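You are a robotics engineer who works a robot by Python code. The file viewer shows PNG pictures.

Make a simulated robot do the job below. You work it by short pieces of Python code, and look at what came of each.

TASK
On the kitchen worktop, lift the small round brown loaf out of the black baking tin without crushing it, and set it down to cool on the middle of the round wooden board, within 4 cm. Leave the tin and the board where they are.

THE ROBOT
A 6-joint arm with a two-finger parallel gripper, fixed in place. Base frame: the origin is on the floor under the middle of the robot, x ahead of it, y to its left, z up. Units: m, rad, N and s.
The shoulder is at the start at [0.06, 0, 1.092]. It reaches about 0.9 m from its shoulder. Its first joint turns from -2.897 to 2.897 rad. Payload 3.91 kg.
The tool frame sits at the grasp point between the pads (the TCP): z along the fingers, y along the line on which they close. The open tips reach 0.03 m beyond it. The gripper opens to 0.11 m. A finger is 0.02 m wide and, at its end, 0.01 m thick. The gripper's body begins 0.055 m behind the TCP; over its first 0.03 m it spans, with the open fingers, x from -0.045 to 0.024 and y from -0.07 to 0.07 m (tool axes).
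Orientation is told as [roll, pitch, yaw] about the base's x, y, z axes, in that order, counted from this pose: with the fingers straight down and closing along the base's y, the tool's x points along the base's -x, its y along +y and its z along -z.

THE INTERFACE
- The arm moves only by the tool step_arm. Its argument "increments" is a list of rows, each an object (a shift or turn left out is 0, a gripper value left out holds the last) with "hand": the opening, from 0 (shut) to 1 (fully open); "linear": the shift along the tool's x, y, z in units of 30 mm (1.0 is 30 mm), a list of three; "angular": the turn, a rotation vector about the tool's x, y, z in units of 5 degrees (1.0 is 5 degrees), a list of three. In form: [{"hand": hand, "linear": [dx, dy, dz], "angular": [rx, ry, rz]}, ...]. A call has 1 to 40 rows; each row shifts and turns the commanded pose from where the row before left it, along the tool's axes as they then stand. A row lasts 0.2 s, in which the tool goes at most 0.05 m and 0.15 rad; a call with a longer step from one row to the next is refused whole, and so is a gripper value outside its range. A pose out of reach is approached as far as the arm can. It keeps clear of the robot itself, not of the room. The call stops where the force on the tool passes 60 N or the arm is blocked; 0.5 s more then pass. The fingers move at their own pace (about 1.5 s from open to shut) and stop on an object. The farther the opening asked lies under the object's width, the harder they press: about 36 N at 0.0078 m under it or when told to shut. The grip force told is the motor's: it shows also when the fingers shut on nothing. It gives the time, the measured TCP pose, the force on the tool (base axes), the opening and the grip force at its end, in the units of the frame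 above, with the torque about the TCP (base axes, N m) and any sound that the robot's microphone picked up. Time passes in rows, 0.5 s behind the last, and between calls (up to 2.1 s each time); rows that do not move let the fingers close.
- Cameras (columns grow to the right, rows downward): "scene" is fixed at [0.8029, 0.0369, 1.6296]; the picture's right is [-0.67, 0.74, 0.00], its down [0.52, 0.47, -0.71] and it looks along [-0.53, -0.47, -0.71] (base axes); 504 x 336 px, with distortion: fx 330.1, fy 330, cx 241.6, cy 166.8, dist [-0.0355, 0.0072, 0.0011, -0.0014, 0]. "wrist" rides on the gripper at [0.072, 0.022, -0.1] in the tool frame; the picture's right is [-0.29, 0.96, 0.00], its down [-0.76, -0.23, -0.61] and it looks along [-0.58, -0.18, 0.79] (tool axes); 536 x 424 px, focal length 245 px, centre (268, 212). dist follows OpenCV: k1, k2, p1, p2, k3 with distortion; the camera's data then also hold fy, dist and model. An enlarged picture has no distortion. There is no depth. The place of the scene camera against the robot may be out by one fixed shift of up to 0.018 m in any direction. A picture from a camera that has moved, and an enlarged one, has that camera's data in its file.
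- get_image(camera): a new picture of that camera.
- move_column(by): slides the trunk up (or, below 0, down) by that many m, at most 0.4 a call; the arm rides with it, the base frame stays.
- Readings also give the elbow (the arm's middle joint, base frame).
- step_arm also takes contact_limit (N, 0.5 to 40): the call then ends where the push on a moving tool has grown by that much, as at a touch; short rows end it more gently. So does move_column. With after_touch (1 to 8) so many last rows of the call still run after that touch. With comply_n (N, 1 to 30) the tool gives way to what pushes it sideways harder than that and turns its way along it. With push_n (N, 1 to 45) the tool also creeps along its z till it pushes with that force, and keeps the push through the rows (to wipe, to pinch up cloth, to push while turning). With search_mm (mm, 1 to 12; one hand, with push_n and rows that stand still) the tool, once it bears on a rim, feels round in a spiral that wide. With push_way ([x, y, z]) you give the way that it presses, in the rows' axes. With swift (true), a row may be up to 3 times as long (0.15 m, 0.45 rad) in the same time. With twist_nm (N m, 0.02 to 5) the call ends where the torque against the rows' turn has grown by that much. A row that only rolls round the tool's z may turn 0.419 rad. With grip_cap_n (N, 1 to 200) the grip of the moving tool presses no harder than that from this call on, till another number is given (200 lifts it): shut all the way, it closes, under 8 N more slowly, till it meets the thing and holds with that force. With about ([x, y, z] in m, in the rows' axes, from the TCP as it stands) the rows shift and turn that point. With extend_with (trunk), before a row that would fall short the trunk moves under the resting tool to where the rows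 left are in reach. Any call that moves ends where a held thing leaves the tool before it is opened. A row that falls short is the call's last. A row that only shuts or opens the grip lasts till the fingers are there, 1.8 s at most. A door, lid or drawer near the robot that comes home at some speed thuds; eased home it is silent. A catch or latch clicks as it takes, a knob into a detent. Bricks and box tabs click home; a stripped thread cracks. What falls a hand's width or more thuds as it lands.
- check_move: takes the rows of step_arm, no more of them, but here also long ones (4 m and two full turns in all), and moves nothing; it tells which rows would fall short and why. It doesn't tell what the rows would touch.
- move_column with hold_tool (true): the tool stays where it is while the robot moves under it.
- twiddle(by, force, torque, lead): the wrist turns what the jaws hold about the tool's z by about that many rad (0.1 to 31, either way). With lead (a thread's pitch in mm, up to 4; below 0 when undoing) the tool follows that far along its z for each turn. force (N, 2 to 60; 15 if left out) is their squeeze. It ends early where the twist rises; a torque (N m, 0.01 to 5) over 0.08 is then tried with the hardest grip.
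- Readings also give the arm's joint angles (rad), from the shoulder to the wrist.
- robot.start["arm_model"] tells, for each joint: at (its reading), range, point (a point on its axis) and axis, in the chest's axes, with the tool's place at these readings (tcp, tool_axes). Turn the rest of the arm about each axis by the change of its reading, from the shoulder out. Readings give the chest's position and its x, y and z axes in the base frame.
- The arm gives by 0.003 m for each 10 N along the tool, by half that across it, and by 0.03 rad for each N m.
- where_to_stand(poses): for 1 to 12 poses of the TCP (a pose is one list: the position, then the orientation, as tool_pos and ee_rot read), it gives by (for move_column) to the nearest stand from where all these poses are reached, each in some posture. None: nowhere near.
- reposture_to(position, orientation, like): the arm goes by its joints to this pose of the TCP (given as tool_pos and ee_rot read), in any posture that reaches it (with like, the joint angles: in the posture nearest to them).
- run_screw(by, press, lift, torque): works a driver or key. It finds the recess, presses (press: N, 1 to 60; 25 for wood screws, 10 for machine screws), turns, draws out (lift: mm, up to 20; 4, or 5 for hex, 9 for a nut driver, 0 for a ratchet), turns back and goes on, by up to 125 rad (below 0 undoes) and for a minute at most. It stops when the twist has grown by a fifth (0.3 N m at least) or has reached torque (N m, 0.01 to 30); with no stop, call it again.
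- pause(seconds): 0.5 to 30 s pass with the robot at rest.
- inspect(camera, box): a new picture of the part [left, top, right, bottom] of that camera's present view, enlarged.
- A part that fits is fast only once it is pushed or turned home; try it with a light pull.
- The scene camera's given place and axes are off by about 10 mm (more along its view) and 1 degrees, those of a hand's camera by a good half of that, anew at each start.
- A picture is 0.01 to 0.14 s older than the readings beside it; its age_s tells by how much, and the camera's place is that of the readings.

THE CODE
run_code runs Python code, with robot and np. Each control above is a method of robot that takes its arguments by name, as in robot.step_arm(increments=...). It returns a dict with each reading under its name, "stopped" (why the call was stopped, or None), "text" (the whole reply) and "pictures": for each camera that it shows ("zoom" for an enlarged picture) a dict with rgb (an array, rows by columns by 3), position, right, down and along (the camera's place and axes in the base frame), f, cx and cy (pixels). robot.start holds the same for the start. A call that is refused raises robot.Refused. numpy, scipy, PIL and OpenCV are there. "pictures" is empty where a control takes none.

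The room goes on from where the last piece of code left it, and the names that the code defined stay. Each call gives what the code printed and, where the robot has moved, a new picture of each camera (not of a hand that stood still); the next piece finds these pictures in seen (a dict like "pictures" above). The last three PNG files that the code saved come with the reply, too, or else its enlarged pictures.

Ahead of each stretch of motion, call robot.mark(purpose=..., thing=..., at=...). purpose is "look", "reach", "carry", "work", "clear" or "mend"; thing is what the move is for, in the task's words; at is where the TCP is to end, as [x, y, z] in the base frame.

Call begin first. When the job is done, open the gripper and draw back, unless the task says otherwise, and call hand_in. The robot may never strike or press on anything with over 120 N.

Request:
begin()

```text
The code runs in /workdir/runs/start0.
clock: 0.0
tool_pos: [0.3861, -0.0957, 1.1762]
ee_rot: [0.0, 0.0, 0.001]
contact_force: [0.0, 0.1, 0.5]
wrist_torque: [0.03, -0.01, 0.03]
finger_gap: 0.1101
grip_force: 0.1
joint angles: [0.288, 0.112, 0.0, 1.597, 0.0, 1.433, -0.288]
elbow: [0.068, -0.0036, 1.4577]
trunk travel left (down, up): [-0.532, 0.058]
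chest position: [0.0009, -0.0009, 1.0918]
chest axes: [[1.0, 0.0, -0.0002], [0.0, 1.0, -0.0003], [0.0002, 0.0003, 1.0]]
at 0 s; pictures: scene, wrist
```

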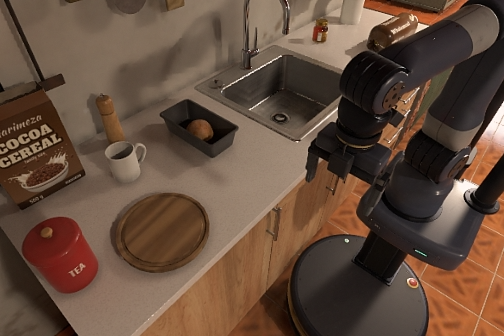

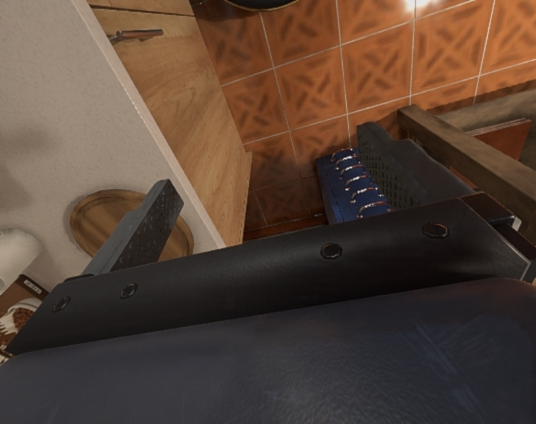

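```python
import json
s=robot.start
for k,v in s.items():
    if k!='pictures': print(k, v)
for k,p in s['pictures'].items():
    print(k,{a:b for a,b in p.items() if a!='rgb'})
z1=robot.inspect(camera='scene',box=[150,85,250,165])
z2=robot.inspect(camera='scene',box=[100,180,225,285])
print({a:(b if a!='rgb' else b.shape) for a,b in z1['pictures']['zoom'].items()})
```

```text
stopped None
text clock: 0.0
tool_pos: [0.3861, -0.0957, 1.1762]
ee_rot: [0.0, 0.0, 0.001]
contact_force: [0.0, 0.1, 0.5]
wrist_torque: [0.03, -0.01, 0.03]
finger_gap: 0.1101
grip_force: 0.1
joint angles: [0.288, 0.112, 0.0, 1.597, 0.0, 1.433, -0.288]
elbow: [0.068, -0.0036, 1.4577]
trunk travel left (down, up): [-0.532, 0.058]
chest position: [0.0009, -0.0009, 1.0918]
chest axes: [[1.0, 0.0, -0.0002], [0.0, 1.0, -0.0003], [0.0002, 0.0003, 1.0]]
clock 0.0
tool_pos [0.3861, -0.0957, 1.1762]
ee_rot [0.0, 0.0, 0.001]
contact_force [0.0, 0.1, 0.5]
wrist_torque [0.03, -0.01, 0.03]
finger_gap 0.1101
grip_force 0.1
joint angles [0.288, 0.112, 0.0, 1.597, 0.0, 1.433, -0.288]
elbow [0.068, -0.0036, 1.4577]
trunk travel left (down, up) [-0.532, 0.058]
chest position [0.0009, -0.0009, 1.0918]
chest axes [[1.0, 0.0, -0.0002], [0.0, 1.0, -0.0003], [0.0002, 0.0003, 1.0]]
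arm_model {'at': [0.28728, 0.11188, 0.0, 1.5961, 0.0, 1.43344, -0.28728], 'range': [[-2.86234, 2.86234], [-1.46608, 2.05949], [0.0, 0.0], [0.03491, 2.6529], [-2.86234, 2.86234], [-2.00713, 2.00713], [-3.00197, 3.00197]], 'point': [[0.0598, -0.0003, -0.1655], [0.0597, -0.0003, 0.0002], [0.0714, -0.0038, 0.1087], [0.07, -0.0035, 0.3653], [0.1683, -0.0325, 0.3208], [0.3853, -0.0966, 0.2896], [0.3853, -0.0966, 0.2196]], 'axis': [[0.0002, 0.0003, -1.0], [0.2834, 0.959, 0.0003], [0.0, 0.0, 0.0], [0.2834, 0.959, 0.0003], [0.95, -0.2807, -0.1367], [0.2834, 0.959, 0.0003], [0.0002, 0.0002, -1.0]], 'slides': [False, False, False, False, False, False, False], 'tcp': [0.3854, -0.0966, 0.0846], 'tool_axes': [[-1.0, 0.0, -0.0002], [0.0, 1.0, 0.0002], [0.0002, 0.0002, -1.0]]}
scene {'position': array([0.8029, 0.0369, 1.6296]), 'right': array([-0.6705,  0.7419,  0.    ]), 'down': array([ 0.5236,  0.4732, -0.7085]), 'along': array([-0.5256, -0.475 , -0.7057]), 'f': 330.1, 'cx': 241.6, 'cy': 166.8, 'fy': 330.0, 'dist': array([-0.0355,  0.0072,  0.0011, -0.0014,  0.    ]), 'model': 'radial', 'age_s': 0.024}
wrist {'position': array([ 0.3157, -0.0743,  1.2744]), 'right': array([2.911e-01, 9.567e-01, 3.000e-04]), 'down': array([ 0.7593, -0.2312,  0.6083]), 'along': array([ 0.582 , -0.1768, -0.7937]), 'f': 244.6, 'cx': 268.0, 'cy': 212.0, 'age_s': 0.028}
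{'position': array([0.8029, 0.0369, 1.6296]), 'right': array([-0.6705,  0.7419,  0.    ]), 'down': array([ 0.5236,  0.4732, -0.7085]), 'along': array([-0.5256, -0.475 , -0.7057]), 'f': 1361.8, 'cx': 424.0, 'cy': 339.1, 'age_s': 0.024, 'rgb': (332, 504, 3)}
at 0 s; pictures: 002_zoom.png, 003_zoom.png
```

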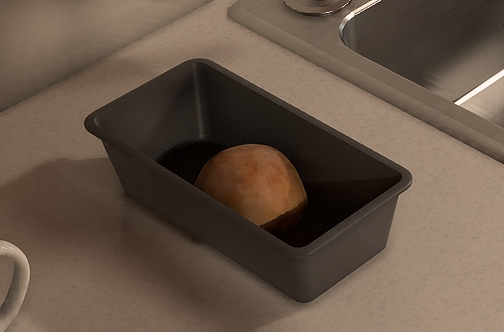

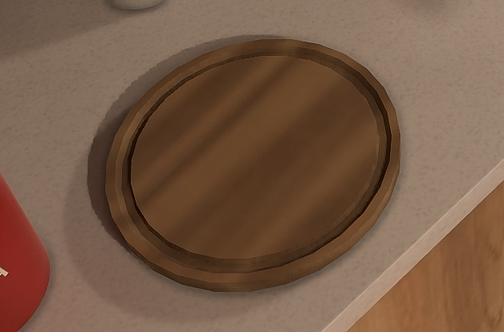

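```python
import cv2
from PIL import Image
def ray(p,u,v):
    if 'dist' in p and p.get('dist') is not None:
        K=np.array([[p['f'],0,p['cx']],[0,p.get('fy',p['f']),p['cy']],[0,0,1]])
        x,y=cv2.undistortPoints(np.array([[[u,v]]],float),K,np.array(p['dist']))[0,0]
    else:
        x=(u-p['cx'])/p['f']; y=(v-p['cy'])/p['f']
    d=np.array(p['along'])+x*np.array(p['right'])+y*np.array(p['down'])
    return np.array(p['position']),d/np.linalg.norm(d)
def onz(p,u,v,z):
    o,d=ray(p,u,v); return o+d*(z-o[2])/d[2]
def proj(p,X):
    X=np.array(X,float)-p['position']
    x,y,z=X@p['right'],X@p['down'],X@p['along']
    x=x/z;y=y/z
    if 'dist' in p:
        k1,k2,p1,p2,k3=p['dist'];r2=x*x+y*y
        c=1+k1*r2+k2*r2*r2+k3*r2**3
        x,y=x*c+2*p1*x*y+p2*(r2+2*x*x),y*c+p1*(r2+2*y*y)+2*p2*x*y
    return np.array([p['cx']+p['f']*x,p['cy']+p.get('fy',p['f'])*y]).T
def tri(rs):
    A=np.zeros((3,3));b=np.zeros(3)
    for o,d in rs:
        M=np.eye(3)-np.outer(d,d);A+=M;b+=M@o
    X=np.linalg.solve(A,b)
    return X,[np.linalg.norm(np.cross(X-o,d)) for o,d in rs]
def save(p,name,sc=2,gam=1.0):
    im=(255*(p['rgb']/255.)**gam).astype(np.uint8)
    Image.fromarray(im).resize((int(im.shape[1]*sc),int(im.shape[0]*sc)),Image.BICUBIC).save(name)
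Z1=z1['pictures']['zoom'];Z2=z2['pictures']['zoom']
S0=s['pictures']['scene'];W0=s['pictures']['wrist']
W1=robot.inspect(camera='wrist',box=[50,150,240,300])['pictures']['zoom']
W2=robot.inspect(camera='wrist',box=[70,0,200,100])['pictures']['zoom']
Z3=robot.inspect(camera='scene',box=[230,180,320,260])['pictures']['zoom']
save(W1,'a.png');save(W2,'b.png');save(Z3,'c.png')
print(W1['rgb'].shape,W2['rgb'].shape,Z3['rgb'].shape)
```

```text
(424, 536, 3) (424, 536, 3) (332, 504, 3)
at 0 s; pictures: a.png, b.png, c.png
```

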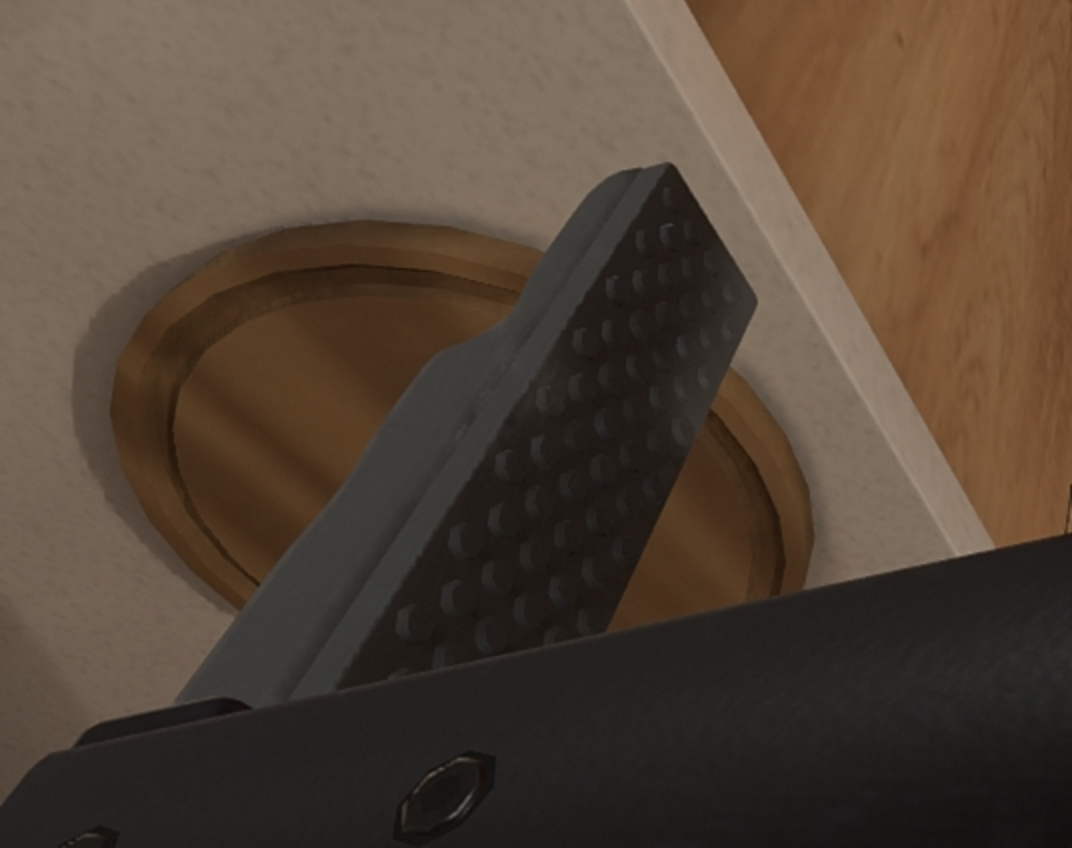

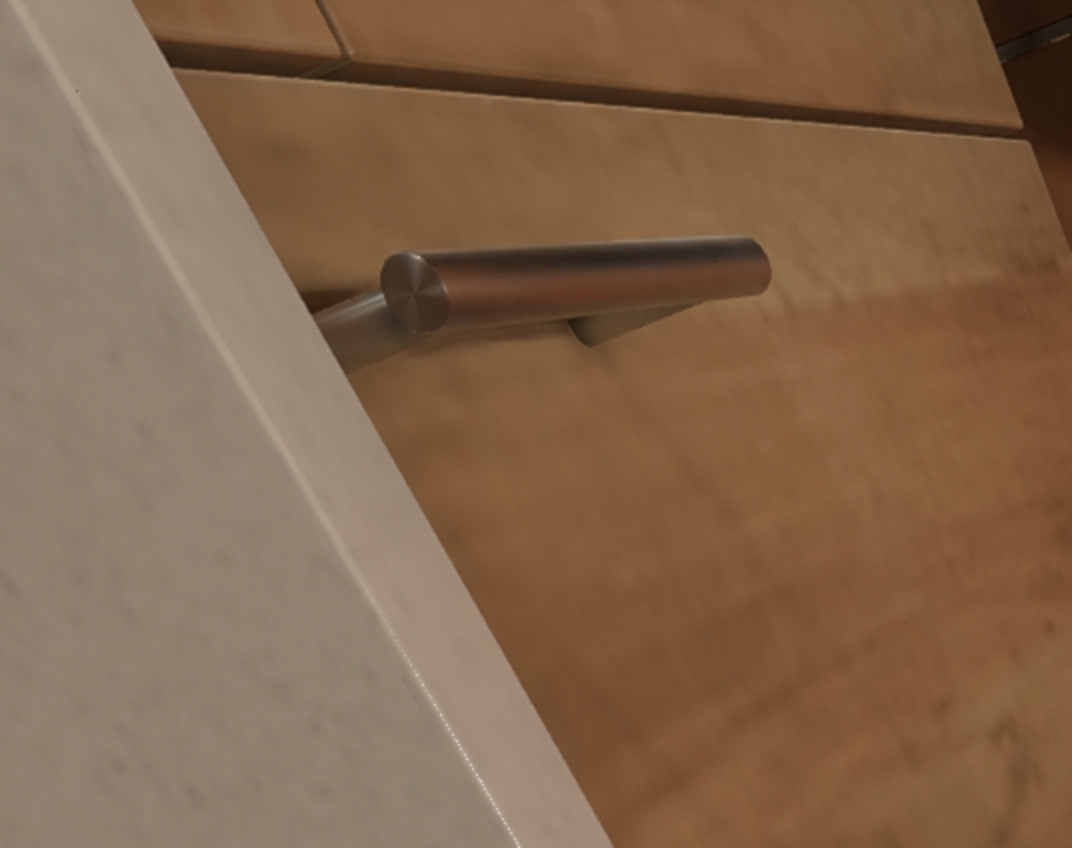

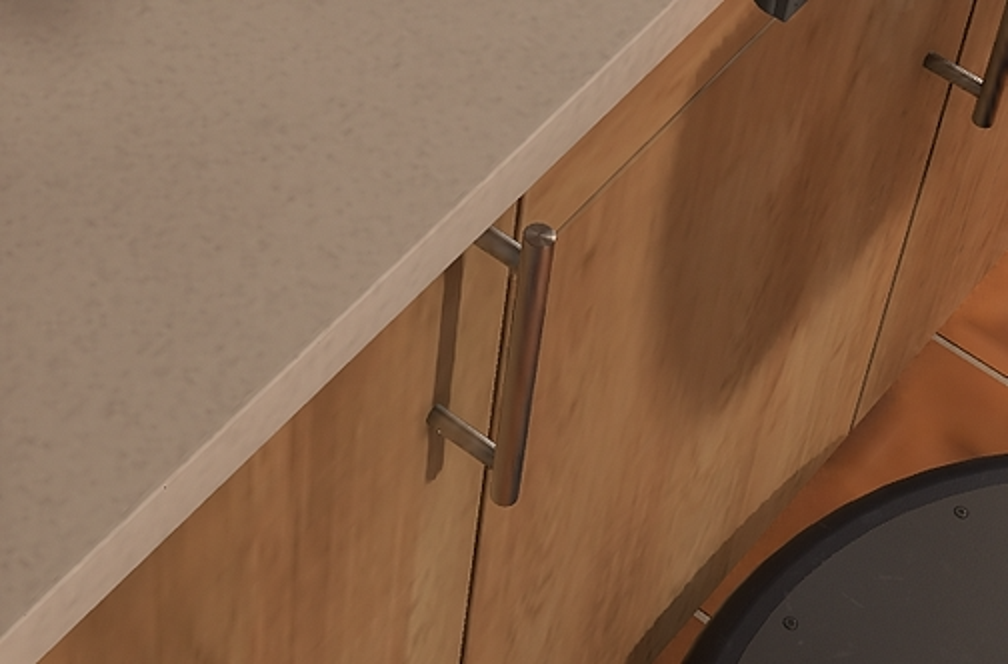

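```python
print('handle top',tri([ray(W2,414/2,292/2),ray(Z3,540/2,235/2)]))
# edge
for z in [0.84,0.86,0.88,0.9,0.92,0.94]:
    print(z,'scene',onz(Z3,0,636/2,z).round(3),onz(Z3,672/2,0,z).round(3),'wrist',onz(W2,10/2,0,z).round(3),onz(W1,957/2,555/2,z).round(3))
def circ(P):
    P=np.array(P)[:,:2]
    A=np.c_[2*P,np.ones(len(P))];b=(P**2).sum(1)
    c=np.linalg.lstsq(A,b,rcond=None)[0]
    r=np.sqrt(c[2]+c[0]**2+c[1]**2)
    return c[:2].round(4),round(r,4),np.std(np.linalg.norm(P-c[:2],axis=1)).round(4)
bs=[(131,178),(137,135),(165,96),(213,66),(270,55),(330,66),(366,96),(379,140),(368,185),(333,226),(285,251),(235,259),(180,247),(145,217)]
bw=[(175,430),(183,380),(215,342),(280,310),(370,296),(450,300),(500,309),(185,495),(215,548),(255,588),(705,425),(745,485),(757,550)]
for z in [0.86,0.88,0.9,0.92,0.94]:
    print(z,circ([onz(Z2,u,v,z) for u,v in bs]),circ([onz(W1,u/2,v/2,z) for u,v in bw]))
save(Z1,'a.png',2,0.6)
```

```text
handle top (array([ 0.26373995, -0.29116196,  0.82845358]), [np.float64(0.003821168398880706), np.float64(0.0038211683988809515)])
0.84 scene [ 0.516 -0.32   0.84 ] [ 0.142 -0.323  0.84 ] wrist [ 0.214 -0.32   0.84 ] [ 0.709 -0.321  0.84 ]
0.86 scene [ 0.523 -0.311  0.86 ] [ 0.159 -0.314  0.86 ] wrist [ 0.218 -0.308  0.86 ] [ 0.691 -0.31   0.86 ]
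0.88 scene [ 0.531 -0.302  0.88 ] [ 0.176 -0.305  0.88 ] wrist [ 0.223 -0.297  0.88 ] [ 0.673 -0.299  0.88 ]
0.9 scene [ 0.538 -0.293  0.9  ] [ 0.192 -0.296  0.9  ] wrist [ 0.228 -0.286  0.9  ] [ 0.655 -0.287  0.9  ]
0.92 scene [ 0.545 -0.284  0.92 ] [ 0.209 -0.287  0.92 ] wrist [ 0.232 -0.274  0.92 ] [ 0.636 -0.276  0.92 ]
0.94 scene [ 0.552 -0.275  0.94 ] [ 0.226 -0.277  0.94 ] wrist [ 0.237 -0.263  0.94 ] [ 0.618 -0.265  0.94 ]
0.86 (array([ 0.5535, -0.4827]), np.float64(0.1091), np.float64(0.001)) (array([ 0.6149, -0.4932]), np.float64(0.117), np.float64(0.0014))
0.88 (array([ 0.56  , -0.4692]), np.float64(0.1062), np.float64(0.001)) (array([ 0.6004, -0.473 ]), np.float64(0.1113), np.float64(0.0013))
0.9 (array([ 0.5665, -0.4557]), np.float64(0.1034), np.float64(0.001)) (array([ 0.586 , -0.4528]), np.float64(0.1057), np.float64(0.0013))
0.92 (array([ 0.573 , -0.4422]), np.float64(0.1006), np.float64(0.0009)) (array([ 0.5715, -0.4326]), np.float64(0.1), np.float64(0.0012))
0.94 (array([ 0.5794, -0.4287]), np.float64(0.0977), np.float64(0.0009)) (array([ 0.5571, -0.4123]), np.float64(0.0944), np.float64(0.0011))
at 0 s; pictures: a.png
```

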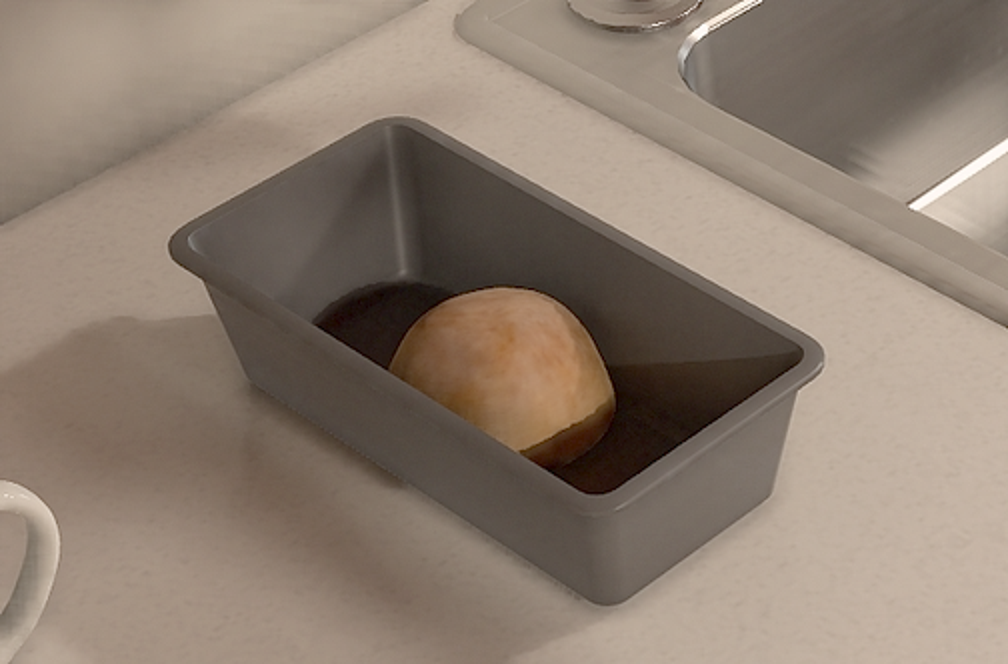

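```python
for z in [0.9]:
    print('bottom',[onz(Z1,u/2,v/2,z).round(3) for u,v in [(250,388),(608,612),(778,497)]])
for z in [0.95,0.96,0.97,0.98]:
    C=[onz(Z1,u/2,v/2,z).round(3) for u,v in [(155,247),(600,524),(838,357),(395,108)]]
    print(z,C,np.mean(C,0))
for z in [0.92,0.93,0.94]:
    a=onz(Z1,388/2,385/2,z);b=onz(Z1,617/2,395/2,z)
    print(z,a,b,(a+b)/2,np.linalg.norm(a-b),onz(Z1,503/2,385/2,z))
Z4=robot.inspect(camera='scene',box=[170,108,230,150])['pictures']['zoom']
save(Z4,'a.png',2,0.55)
save(S0,'b.png',2.5,0.8)
```

```text
bottom [array([ 0.3 , -0.76,  0.9 ]), array([ 0.295, -0.548,  0.9  ]), array([ 0.201, -0.545,  0.9  ])]
0.95 [array([ 0.302, -0.809,  0.95 ]), array([ 0.298, -0.544,  0.95 ]), array([ 0.164, -0.546,  0.95 ]), array([ 0.164, -0.814,  0.95 ])] [ 0.232   -0.67825  0.95   ]
0.96 [array([ 0.309, -0.796,  0.96 ]), array([ 0.306, -0.536,  0.96 ]), array([ 0.173, -0.537,  0.96 ]), array([ 0.174, -0.801,  0.96 ])] [ 0.2405 -0.6675  0.96  ]
0.97 [array([ 0.316, -0.784,  0.97 ]), array([ 0.313, -0.527,  0.97 ]), array([ 0.183, -0.529,  0.97 ]), array([ 0.183, -0.788,  0.97 ])] [ 0.24875 -0.657    0.97   ]
0.98 [array([ 0.324, -0.772,  0.98 ]), array([ 0.321, -0.519,  0.98 ]), array([ 0.192, -0.52 ,  0.98 ]), array([ 0.193, -0.776,  0.98 ])] [ 0.2575  -0.64675  0.98   ]
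0.92 [ 0.27447525 -0.69729302  0.92      ] [ 0.21551395 -0.62228585  0.92      ] [ 0.2449946  -0.65978943  0.92      ] 0.09540707986422972 [ 0.24255838 -0.6619774   0.92      ]
0.93 [ 0.28192204 -0.68694644  0.93      ] [ 0.22379165 -0.61299631  0.93      ] [ 0.25285685 -0.64997137  0.93      ] 0.09406256070041592 [ 0.25045496 -0.6521285   0.93      ]
0.94 [ 0.28936884 -0.67659987  0.94      ] [ 0.23206936 -0.60370676  0.94      ] [ 0.2607191  -0.64015332  0.94      ] 0.09271804153660207 [ 0.25835154 -0.64227961  0.94      ]
at 0 s; pictures: a.png, b.png
```

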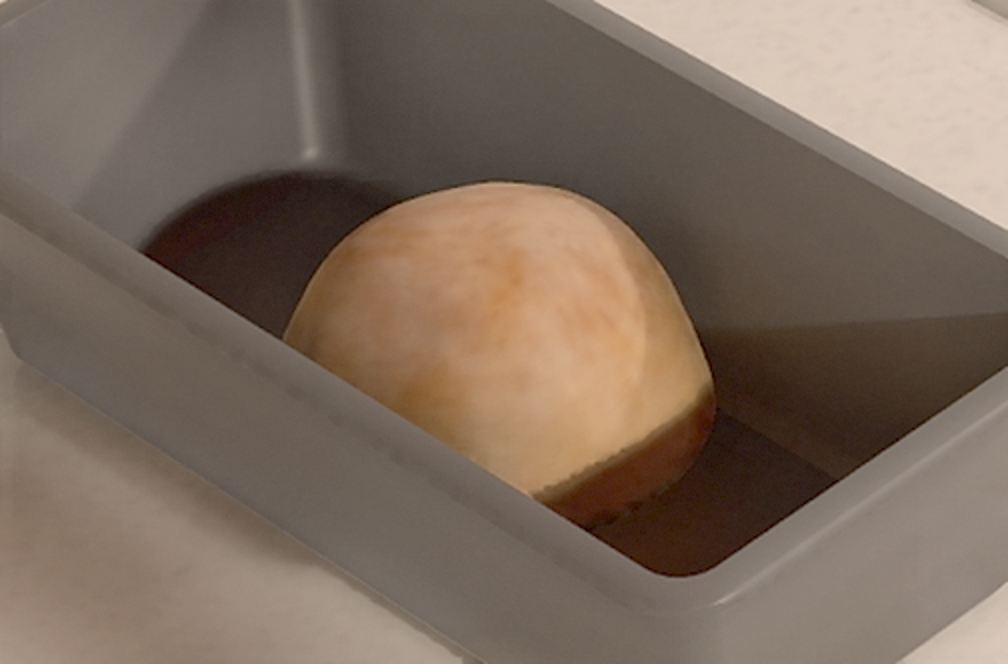

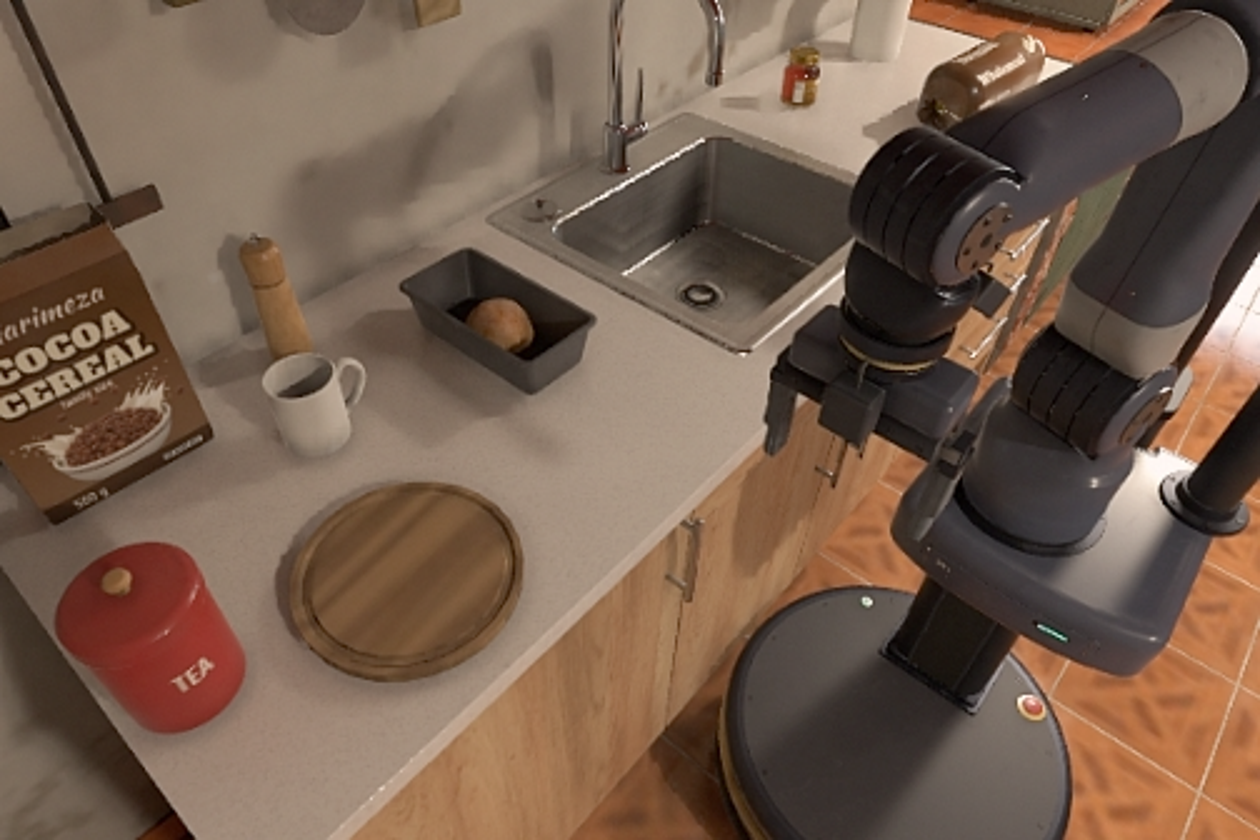

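```python
from scipy.spatial.transform import Rotation as Rot
R0=np.diag([-1.,1,-1])
def Rof(rpy): return Rot.from_euler('xyz',rpy).as_matrix()@R0
def rows_path(p0,rpy0,pts,rpys=None,hands=None):
    R=Rof(rpy0);p=np.array(p0,float);rows=[]
    for i,q in enumerate(pts):
        q=np.array(q,float)
        Rn=R if rpys is None else Rof(rpys[i])
        r={'linear':(R.T@(q-p)/0.03).tolist(),'angular':(Rot.from_matrix(R.T@Rn).as_rotvec()/np.radians(5)).tolist()}
        if hands is not None and hands[i] is not None: r['hand']=float(hands[i])
        rows.append(r);R=Rn;p=q
    return rows
def ease(n):
    t=np.arange(1,n+1)/n
    return 0.5-0.5*np.cos(np.pi*t)
def line(a,b,n):
    a=np.array(a,float);b=np.array(b,float)
    return [a+(b-a)*e for e in ease(n)]
print(robot.where_to_stand(poses=[[0.249,-0.653,1.05,0,0,0],[0.249,-0.653,0.937,0,0,0],[0.572,-0.438,1.05,0,0,0],[0.572,-0.438,0.95,0,0,0]])['text'])
pts=[[0.249,-0.653,1.05],[0.249,-0.653,0.937],[0.249,-0.653,1.04],[0.572,-0.438,1.03],[0.572,-0.438,0.95]]
print(robot.check_move(increments=rows_path(s['tool_pos'],s['ee_rot'],pts))['text'])
```

```text
by: None
every row is in reach
at 0 s; pictures: scene, wrist
```

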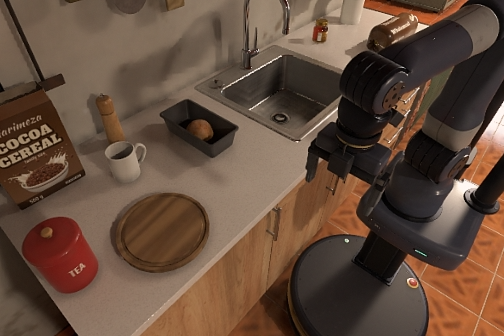

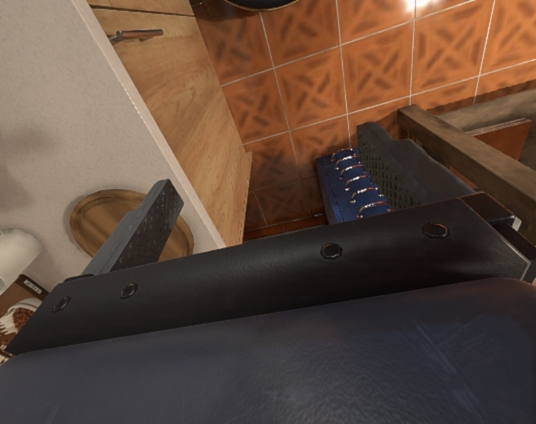

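```python
for P in [[0.249,-0.653,1.05],[0.249,-0.653,1.03],[0.249,-0.653,0.937],[0.249,-0.67,0.937],[0.249,-0.67,1.03],[0.249,-0.69,0.937],[0.572,-0.438,1.03],[0.572,-0.438,0.95]]:
    print(P,robot.where_to_stand(poses=[P+[0,0,0]])['text'],'|',robot.check_move(increments=rows_path(s['tool_pos'],s['ee_rot'],[P]))['text'])
```

```text
[0.249, -0.653, 1.05] by: None | every row is in reach
[0.249, -0.653, 1.03] by: None | every row is in reach
[0.249, -0.653, 0.937] by: None | every row is in reach
[0.249, -0.67, 0.937] by: None | every row is in reach
[0.249, -0.67, 1.03] by: None | would fall short: row 1 (row 1: joint 3 at its end (1 is at the shoulder); short by 0.014 m and 0.0 rad; no clear posture reaches the last pose from here; it does with the tool turned by [-0.524, 0.0, 0.0] rad about the base axes; with extend_with the robot looks for a place from which the rows are in reach)
[0.249, -0.69, 0.937] by: None | would fall short: row 1 (row 1: joint 3 at its end (1 is at the shoulder); short by 0.024 m and 0.0 rad; no clear posture reaches the last pose from here; it does with the tool turned by [-0.524, 0.0, 0.0] rad about the base axes; with extend_with the robot looks for a place from which the rows are in reach)
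[0.572, -0.438, 1.03] by: None | every row is in reach
[0.572, -0.438, 0.95] by: None | every row is in reach
at 0 s; pictures: scene, wrist
```

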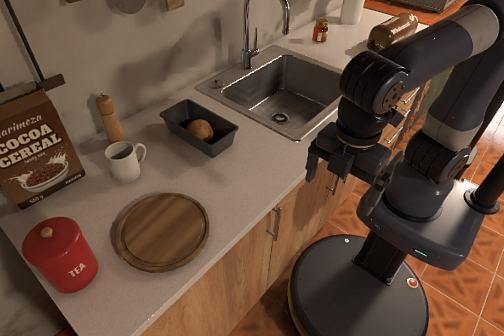

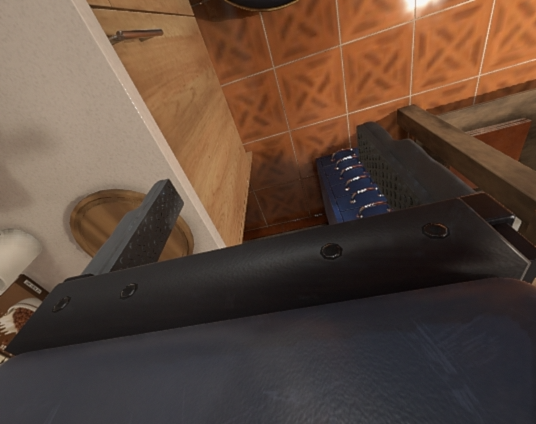

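```python
H=[0.249,-0.637,1.04]
robot.mark(purpose='reach',thing='small round brown loaf',at=H)
r=robot.step_arm(increments=rows_path(s['tool_pos'],s['ee_rot'],line(s['tool_pos'],H,22)))
print(r['text'])
```

```text
clock: 5.5
tool_pos: [0.2485, -0.6374, 1.041]
ee_rot: [0.0, 0.0, 0.001]
contact_force: [0.1, -0.7, -1.8]
wrist_torque: [-0.01, -0.01, -0.02]
finger_gap: 0.1101
grip_force: 0.0
joint angles: [1.283, 1.187, 0.0, 0.321, 0.0, 1.632, -1.283]
elbow: [0.1526, -0.313, 1.2566]
joints allow a turn about the tool's z of: [4.189, -1.571]
trunk travel left (down, up): [-0.532, 0.058]
chest position: [0.0007, -0.0014, 1.0907]
chest axes: [[1.0, 0.0, -0.0002], [0.0, 1.0, 0.0011], [0.0002, -0.0011, 1.0]]
at 6 s; pictures: scene, wrist
```

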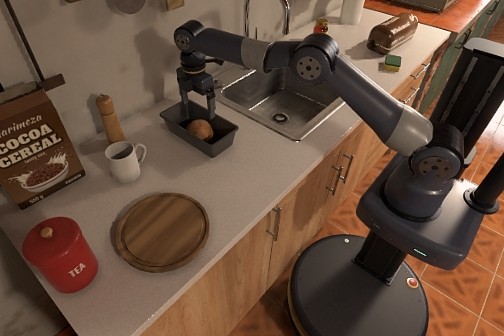

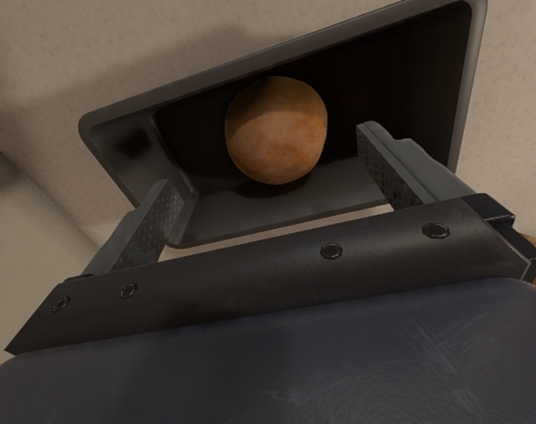

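```python
Wh=seen['wrist'];Sh=seen['scene']
print({a:b for a,b in Wh.items() if a!='rgb'})
W3=robot.inspect(camera='wrist',box=[200,65,360,195])['pictures']['zoom']
Z5=robot.inspect(camera='scene',box=[150,75,250,160])['pictures']['zoom']
save(Wh,'a.png',2,0.55);save(W3,'b.png',2,0.55);save(Z5,'c.png',2,0.55)
tp=np.array(r['tool_pos'])
for sy in(-1,1):
    for sx in (-1,1):
        X=tp+[sx*0.01,sy*0.055,-0.03]
        print(sx,sy,proj(Wh,X)*2,proj(Z5,X)*2)
```

```text
{'position': array([ 0.177 , -0.6158,  1.1406]), 'right': array([ 0.2917,  0.9566, -0.0011]), 'down': array([ 0.7597, -0.231 ,  0.6079]), 'along': array([ 0.5812, -0.1781, -0.794 ]), 'f': 244.6, 'cx': 268.0, 'cy': 212.0, 'age_s': 0.02}
-1 -1 [358.70094346 377.84637341] [441.99982462 236.20412213]
1 -1 [388.68591859 426.46613564] [406.08313236 256.56991773]
-1 1 [720.4487948  277.35652529] [625.8128919  341.54709815]
1 1 [725.36808418 340.66988068] [589.95087416 364.0483885 ]
at 6 s; pictures: a.png, b.png, c.png
```

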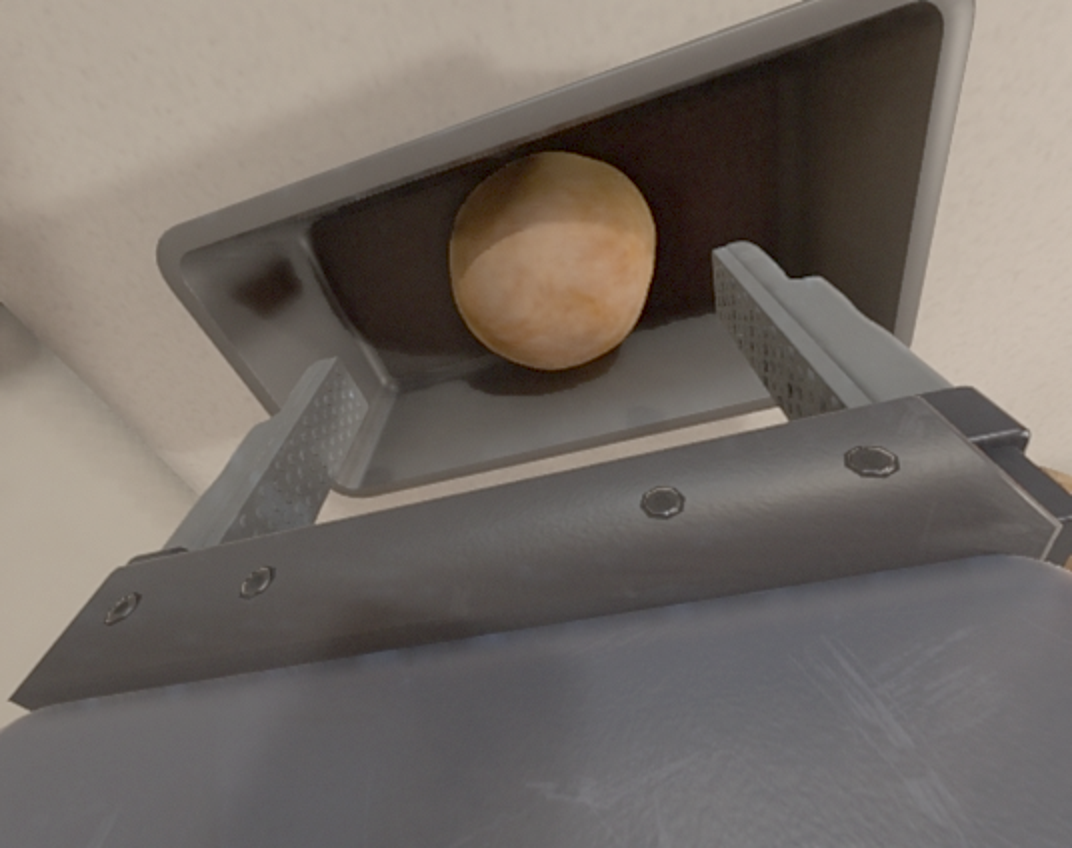

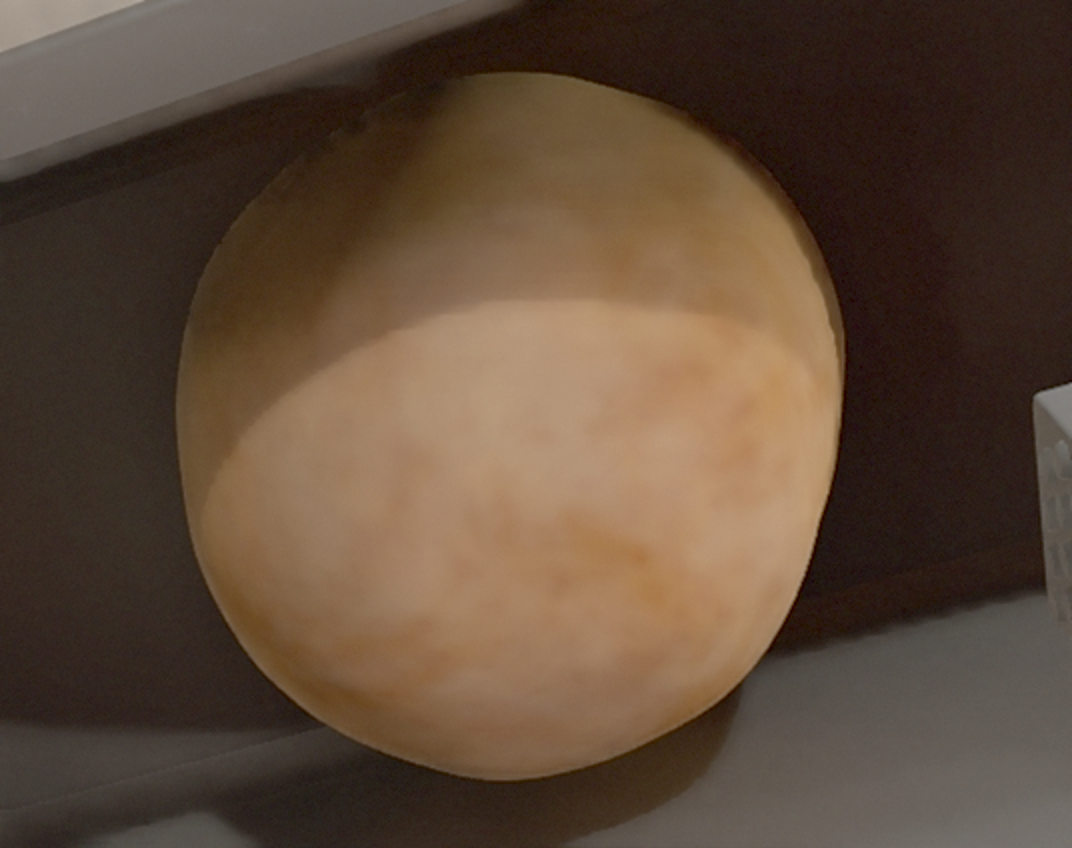

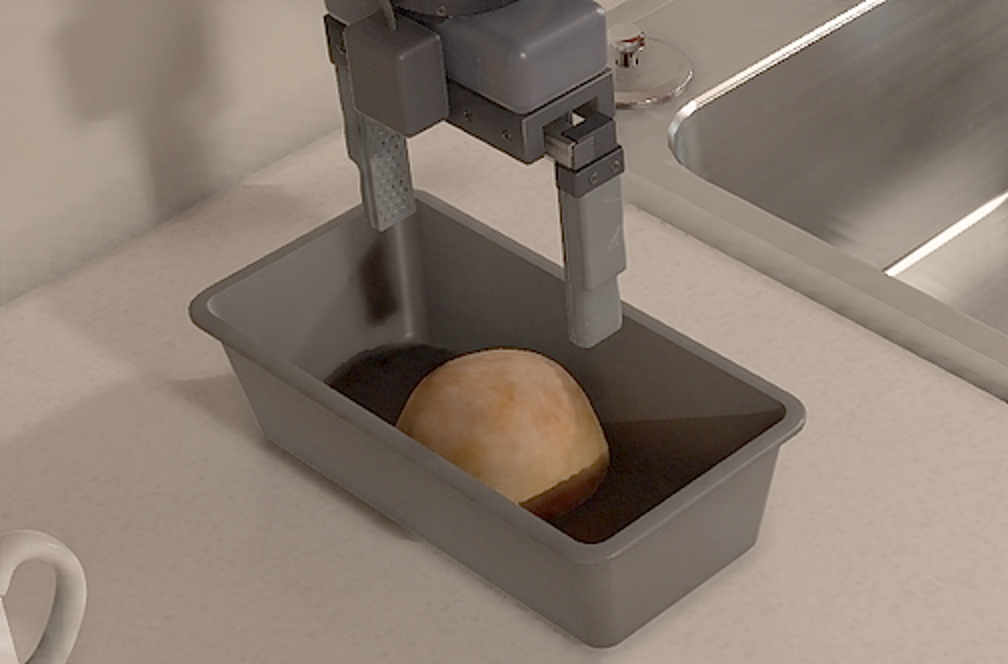

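```python
W4=robot.inspect(camera='wrist',box=[60,100,250,260])['pictures']['zoom']
W5=robot.inspect(camera='wrist',box=[330,0,536,180])['pictures']['zoom']
Z6=robot.inspect(camera='scene',box=[170,85,230,125])['pictures']['zoom']
save(W4,'a.png',2,0.55);save(W5,'b.png',2,0.55);save(Z6,'c.png',2,0.55)
```

```text
at 6 s; pictures: a.png, b.png, c.png
```

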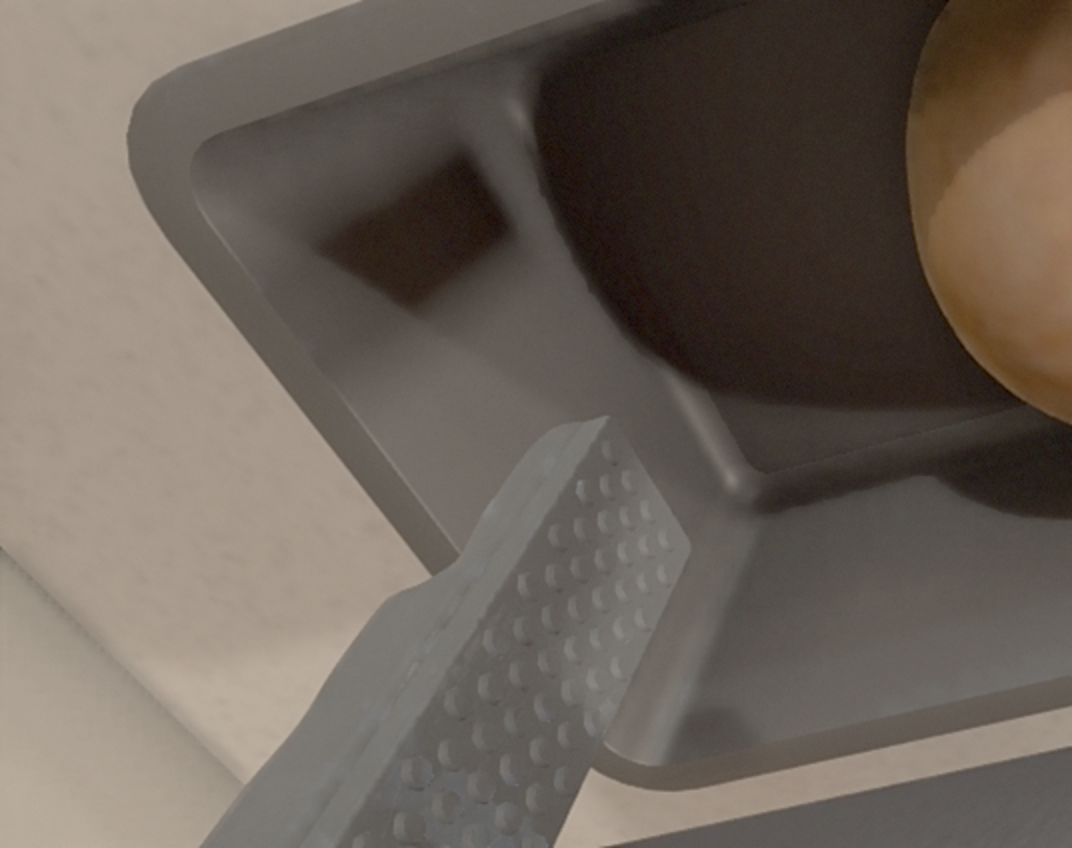

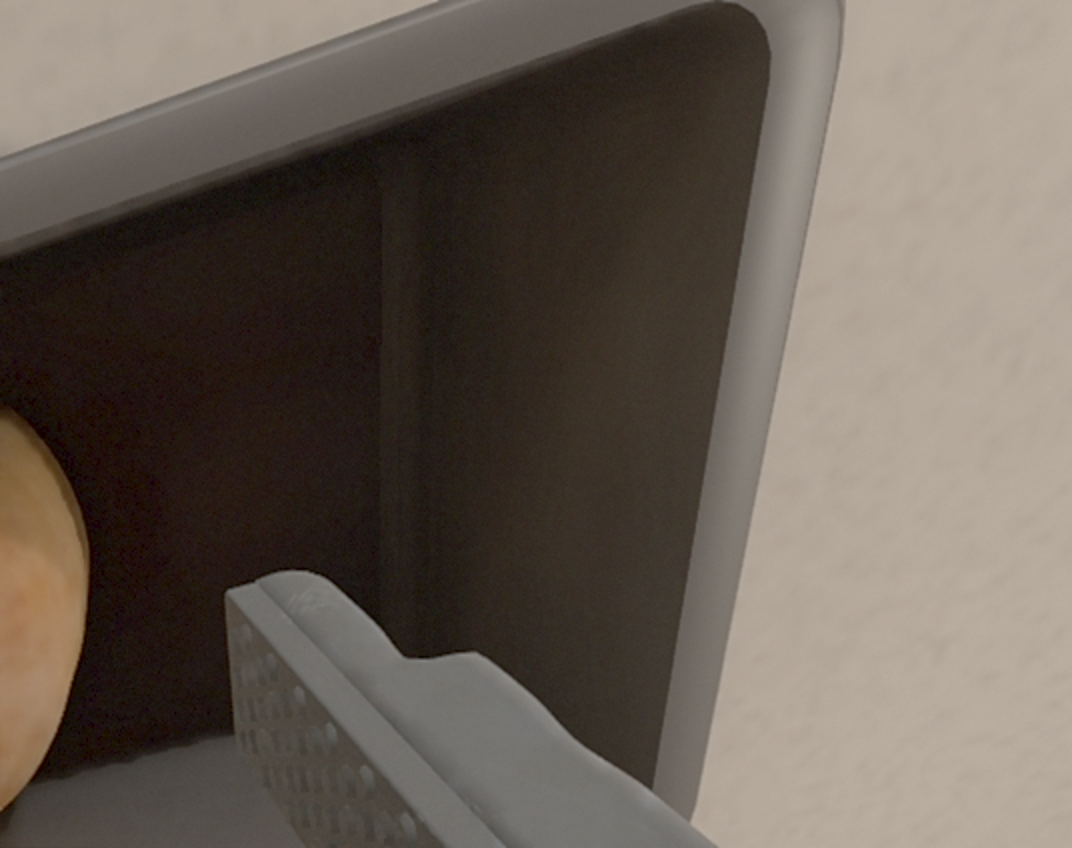

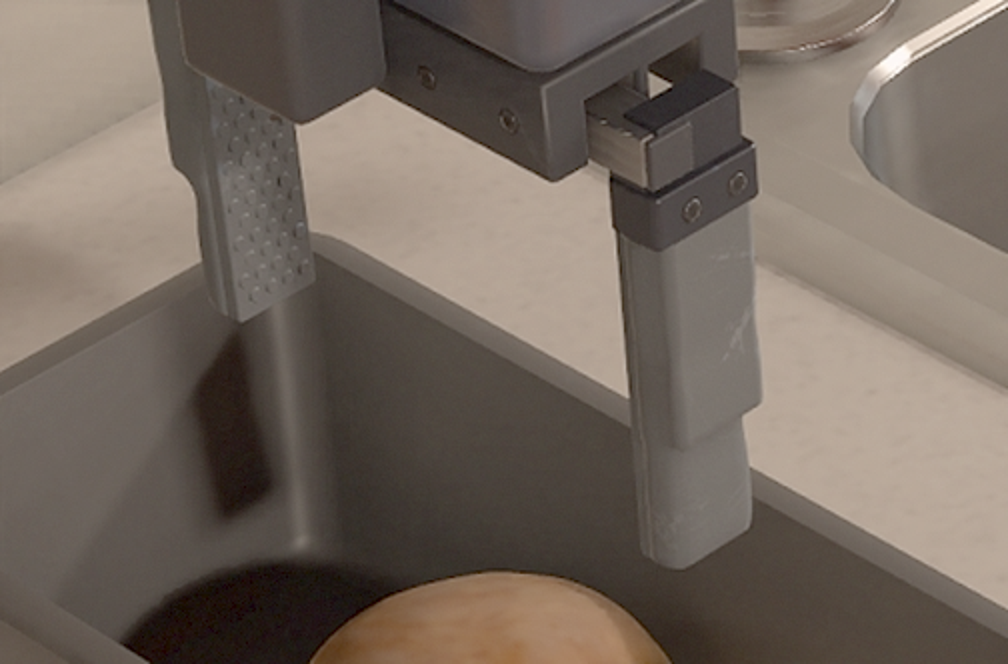

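```python
from scipy.optimize import least_squares
def corr(p,d):
    q=dict(p);R=Rot.from_rotvec(d[3:6]).as_matrix()
    q['position']=p['position']+d[:3]
    for k in('right','down','along'): q[k]=R@p[k]
    return q
def res(x,verbose=False):
    ds,dw=x[:6],x[6:12]
    cx,cy,yaw,hx,hy,zr=x[12:18]; bx,by,br,bz=x[18:22]; ey,es,zt=x[22:25]; h=x[25:28]; gx,gy=x[28:30]
    S=lambda p:corr(p,ds); W=lambda p:corr(p,dw)
    o=[]
    o+=list(ds[:3]/0.012)+list(ds[3:]/0.015)+list(dw[:3]/0.006)+list(dw[3:]/0.009)
    def pt(p,u,v,X,sig):
        a,d=ray(p,u/2-.25,v/2-.25); o.extend(np.cross(X-a,d)/sig)
    T=lambda sx,sy:tp+[sx*0.01,sy*0.055,-0.03]
    pt(W(W4),608,415,T(-1,-1),.0007);pt(W(W4),692,548,T(1,-1),.0007);pt(W(W5),224,591,T(-1,1),.0007);pt(W(W5),236,752,T(1,1),.0007)
    pt(S(Z6),316,281,T(-1,-1),.001);pt(S(Z6),241,323,T(1,-1),.001);pt(S(Z6),641,553,T(1,1),.001)
    Rt=Rot.from_euler('z',yaw).as_matrix()
    def ln(p,u,v,ax,val,z=None,sig=.001):
        X=Rt.T@(onz(p,u/2-.25,v/2-.25,zr if z is None else z)-[cx,cy,0]); o.append((X[ax]-val)/sig)
    for p,u,v in[(W(W4),230,130),(W(W4),580,10),(W(W5),10,255),(W(W5),680,10),(S(Z4),560,6),(S(Z4),1000,259)]: ln(p,u,v,0,-hx)
    for p,u,v in[(W(W4),700,758),(W(W4),1060,678),(S(Z4),150,254),(S(Z4),640,568)]: ln(p,u,v,0,hx)
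    for p,u,v in[(W(W5),765,100),(W(W5),655,780),(S(Z4),730,561),(S(Z4),1000,372)]: ln(p,u,v,1,hy)
    for p,u,v in[(W(W4),215,232),(W(W4),450,542),(S(Z6),10,393),(S(Z6),200,290)]: ln(p,u,v,1,-hy)
    for (u,v),sx,sy in[((250,388),1,-1),((608,612),1,1),((778,497),-1,1)]:
        ln(S(Z1),u,v,0,sx*gx,zt,.003);ln(S(Z1),u,v,1,sy*gy,zt,.003)
    for u,v in bs: o.append((np.linalg.norm(onz(S(Z2),u,v,bz)[:2]-[bx,by])-br)/.002)
    for u,v in bw: o.append((np.linalg.norm(onz(W(W1),u/2,v/2,bz)[:2]-[bx,by])-br)/.002)
    for p,u,v in[(S(Z3),0,636),(S(Z3),672,0),(W(W2),10,0),(W(W1),957,555),(W(W2),520,845)]:
        X=onz(p,u/2,v/2,zt);o.append((X[1]-ey-es*X[0])/.0015)
    pt(W(W2),414,292,h,.001);pt(S(Z3),540,235,h,.001)
    return np.array(o)
x0=np.r_[np.zeros(12),0.249,-0.655,0,0.06,0.12,0.97,0.572,-0.438,0.1,0.918,-0.29,0,0.9,0.264,-0.291,0.828,0.047,0.105]
sol=least_squares(res,x0,x_scale=0.01);x=sol.x
np.set_printoptions(suppress=True,precision=4,linewidth=150)
sd=np.sqrt(np.diag(np.linalg.inv(sol.jac.T@sol.jac)))
print('scene',x[:6],'wrist',x[6:12]);print('tin',x[12:18],sd[12:18]);print('board',x[18:22],sd[18:22]);print('edge',x[22:25],sd[22:25],x[25:]);print(sol.fun.round(1))
ds,dw=x[:6],x[6:12]
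lw=[(177,410),(195,290),(250,200),(340,128),(440,82),(520,71),(600,85),(700,122),(780,185),(830,280),(845,360),(830,490),(795,600),(740,682),(640,745),(520,780),(420,765),(320,720),(240,640),(195,540)]
ls=[(285,338),(320,265),(380,213),(450,187),(510,181),(580,195),(640,240),(685,315),(715,395),(700,455),(660,495),(600,523)]
rays=[ray(corr(W3,dw),u/2,v/2) for u,v in lw]+[ray(corr(Z4,ds),u/2,v/2) for u,v in ls]
def er(e):
    c=e[:3];a=e[3:6];o=[]
    for p,d in rays:
        P=(p-c)/a;D=d/a;D/=np.linalg.norm(D);o.append((np.linalg.norm(np.cross(P,D))-1)*0.04)
    return np.array(o)
e=least_squares(er,[.25,-.65,.93,.045,.045,.03]);print('loaf',e.x,(e.fun*1000).round(1))
```

```text
scene [-0.0001  0.0003 -0.0102  0.0051  0.0024 -0.0055] wrist [ 0.0081  0.0022 -0.0001 -0.0014 -0.001   0.0029]
tin [ 0.2598 -0.6296 -0.0031  0.0568  0.1171  0.9792] [0.0006 0.0007 0.0059 0.0004 0.0006 0.0007]
board [ 0.5753 -0.4231  0.0977  0.928 ] [0.0018 0.0035 0.0008 0.0037]
edge [-0.2801 -0.0004  0.907 ] [0.0029 0.0064 0.0017] [ 0.275  -0.2785  0.8425  0.0467  0.1038]
[-0.   0.  -0.9  0.3  0.2 -0.4  1.3  0.4 -0.  -0.2 -0.1  0.3 -0.3  0.3 -0.3 -0.2  0.9 -0.7  0.7 -0.1  0.3  0.5 -0.3  0.2 -0.3 -0.6  1.  -0.3 -0.3
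  0.6  0.5 -0.  -0.4 -0.2 -0.1  1.3 -0.  -0.7 -0.1 -0.1  0.2 -0.2  0.3 -0.4 -0.4  0.8 -0.2 -0.1 -0.1 -0.1  0.2  0.6  0.5 -1.2 -0.2 -0.6  0.7 -0.3
  0.8  0.9  0.3 -0.7 -0.2 -0.  -0.2  0.1  0.1 -0.3 -0.4 -0.4 -0.6 -0.8 -0.1 -0.2 -0.5 -0.4  0.2  0.8 -0.1  0.5  0.4  1.4  0.7 -0.9  0.4 -0.2 -0.1
 -0.4  0.3 -0.3  0.   0.   0.3 -0.1 -0.1]
loaf [ 0.2588 -0.6294  0.9338  0.0438  0.0442  0.0357] [-1.   0.2  0.1 -0.3  0.1  0.4  0.1  0.7  1.3  0.6 -0.2 -1.7 -0.8  0.2 -0.1  0.7  0.1  0.1 -0.3 -1.1  0.8  0.5  0.4  0.2  0.5  0.5 -1.4 -2.7  1.3
  2.2  0.4 -2.4]
at 6 s; pictures: none, as the robot has not moved
```

```python
for z in [0.905,0.91,0.915,0.92]:
    a=[onz(corr(W4,dw),u/2,v/2,z)[0] for u,v in[(780,472),(1000,412)]]
    b=[onz(corr(Z4,ds),u/2,v/2,z)[0] for u,v in[(720,410),(835,478)]]
    c=[onz(corr(W5,dw),382/2,400/2,z)[1],onz(corr(W4,dw),730/2,435/2,z)[1]]
    print(z,np.array(a)-x[12],np.array(b)-x[12],np.array(c)-x[13])
G=np.array([0.259,-0.6295,0.948])
def approach(p0,G,n):
    p0=np.array(p0);out=[]
    for i,e in enumerate(ease(n)):
        t=min(1,(i+1)/(n*0.5));k=0.5-0.5*np.cos(np.pi*t)
        out.append(np.r_[p0[:2]+(G[:2]-p0[:2])*k,p0[2]+(G[2]-p0[2])*e])
    return out
print(robot.check_move(increments=rows_path(r['tool_pos'],r['ee_rot'],approach(r['tool_pos'],G,10)))['text'])
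```

```text
0.905 [0.0451 0.0449] [-0.0467 -0.0471] [ 0.1044 -0.1059]
0.91 [0.0426 0.0424] [-0.0426 -0.0429] [ 0.1025 -0.1033]
0.915 [0.04   0.0398] [-0.0384 -0.0388] [ 0.1006 -0.1007]
0.92 [0.0375 0.0373] [-0.0343 -0.0347] [ 0.0987 -0.0981]
every row is in reach
at 6 s; pictures: scene, wrist
```

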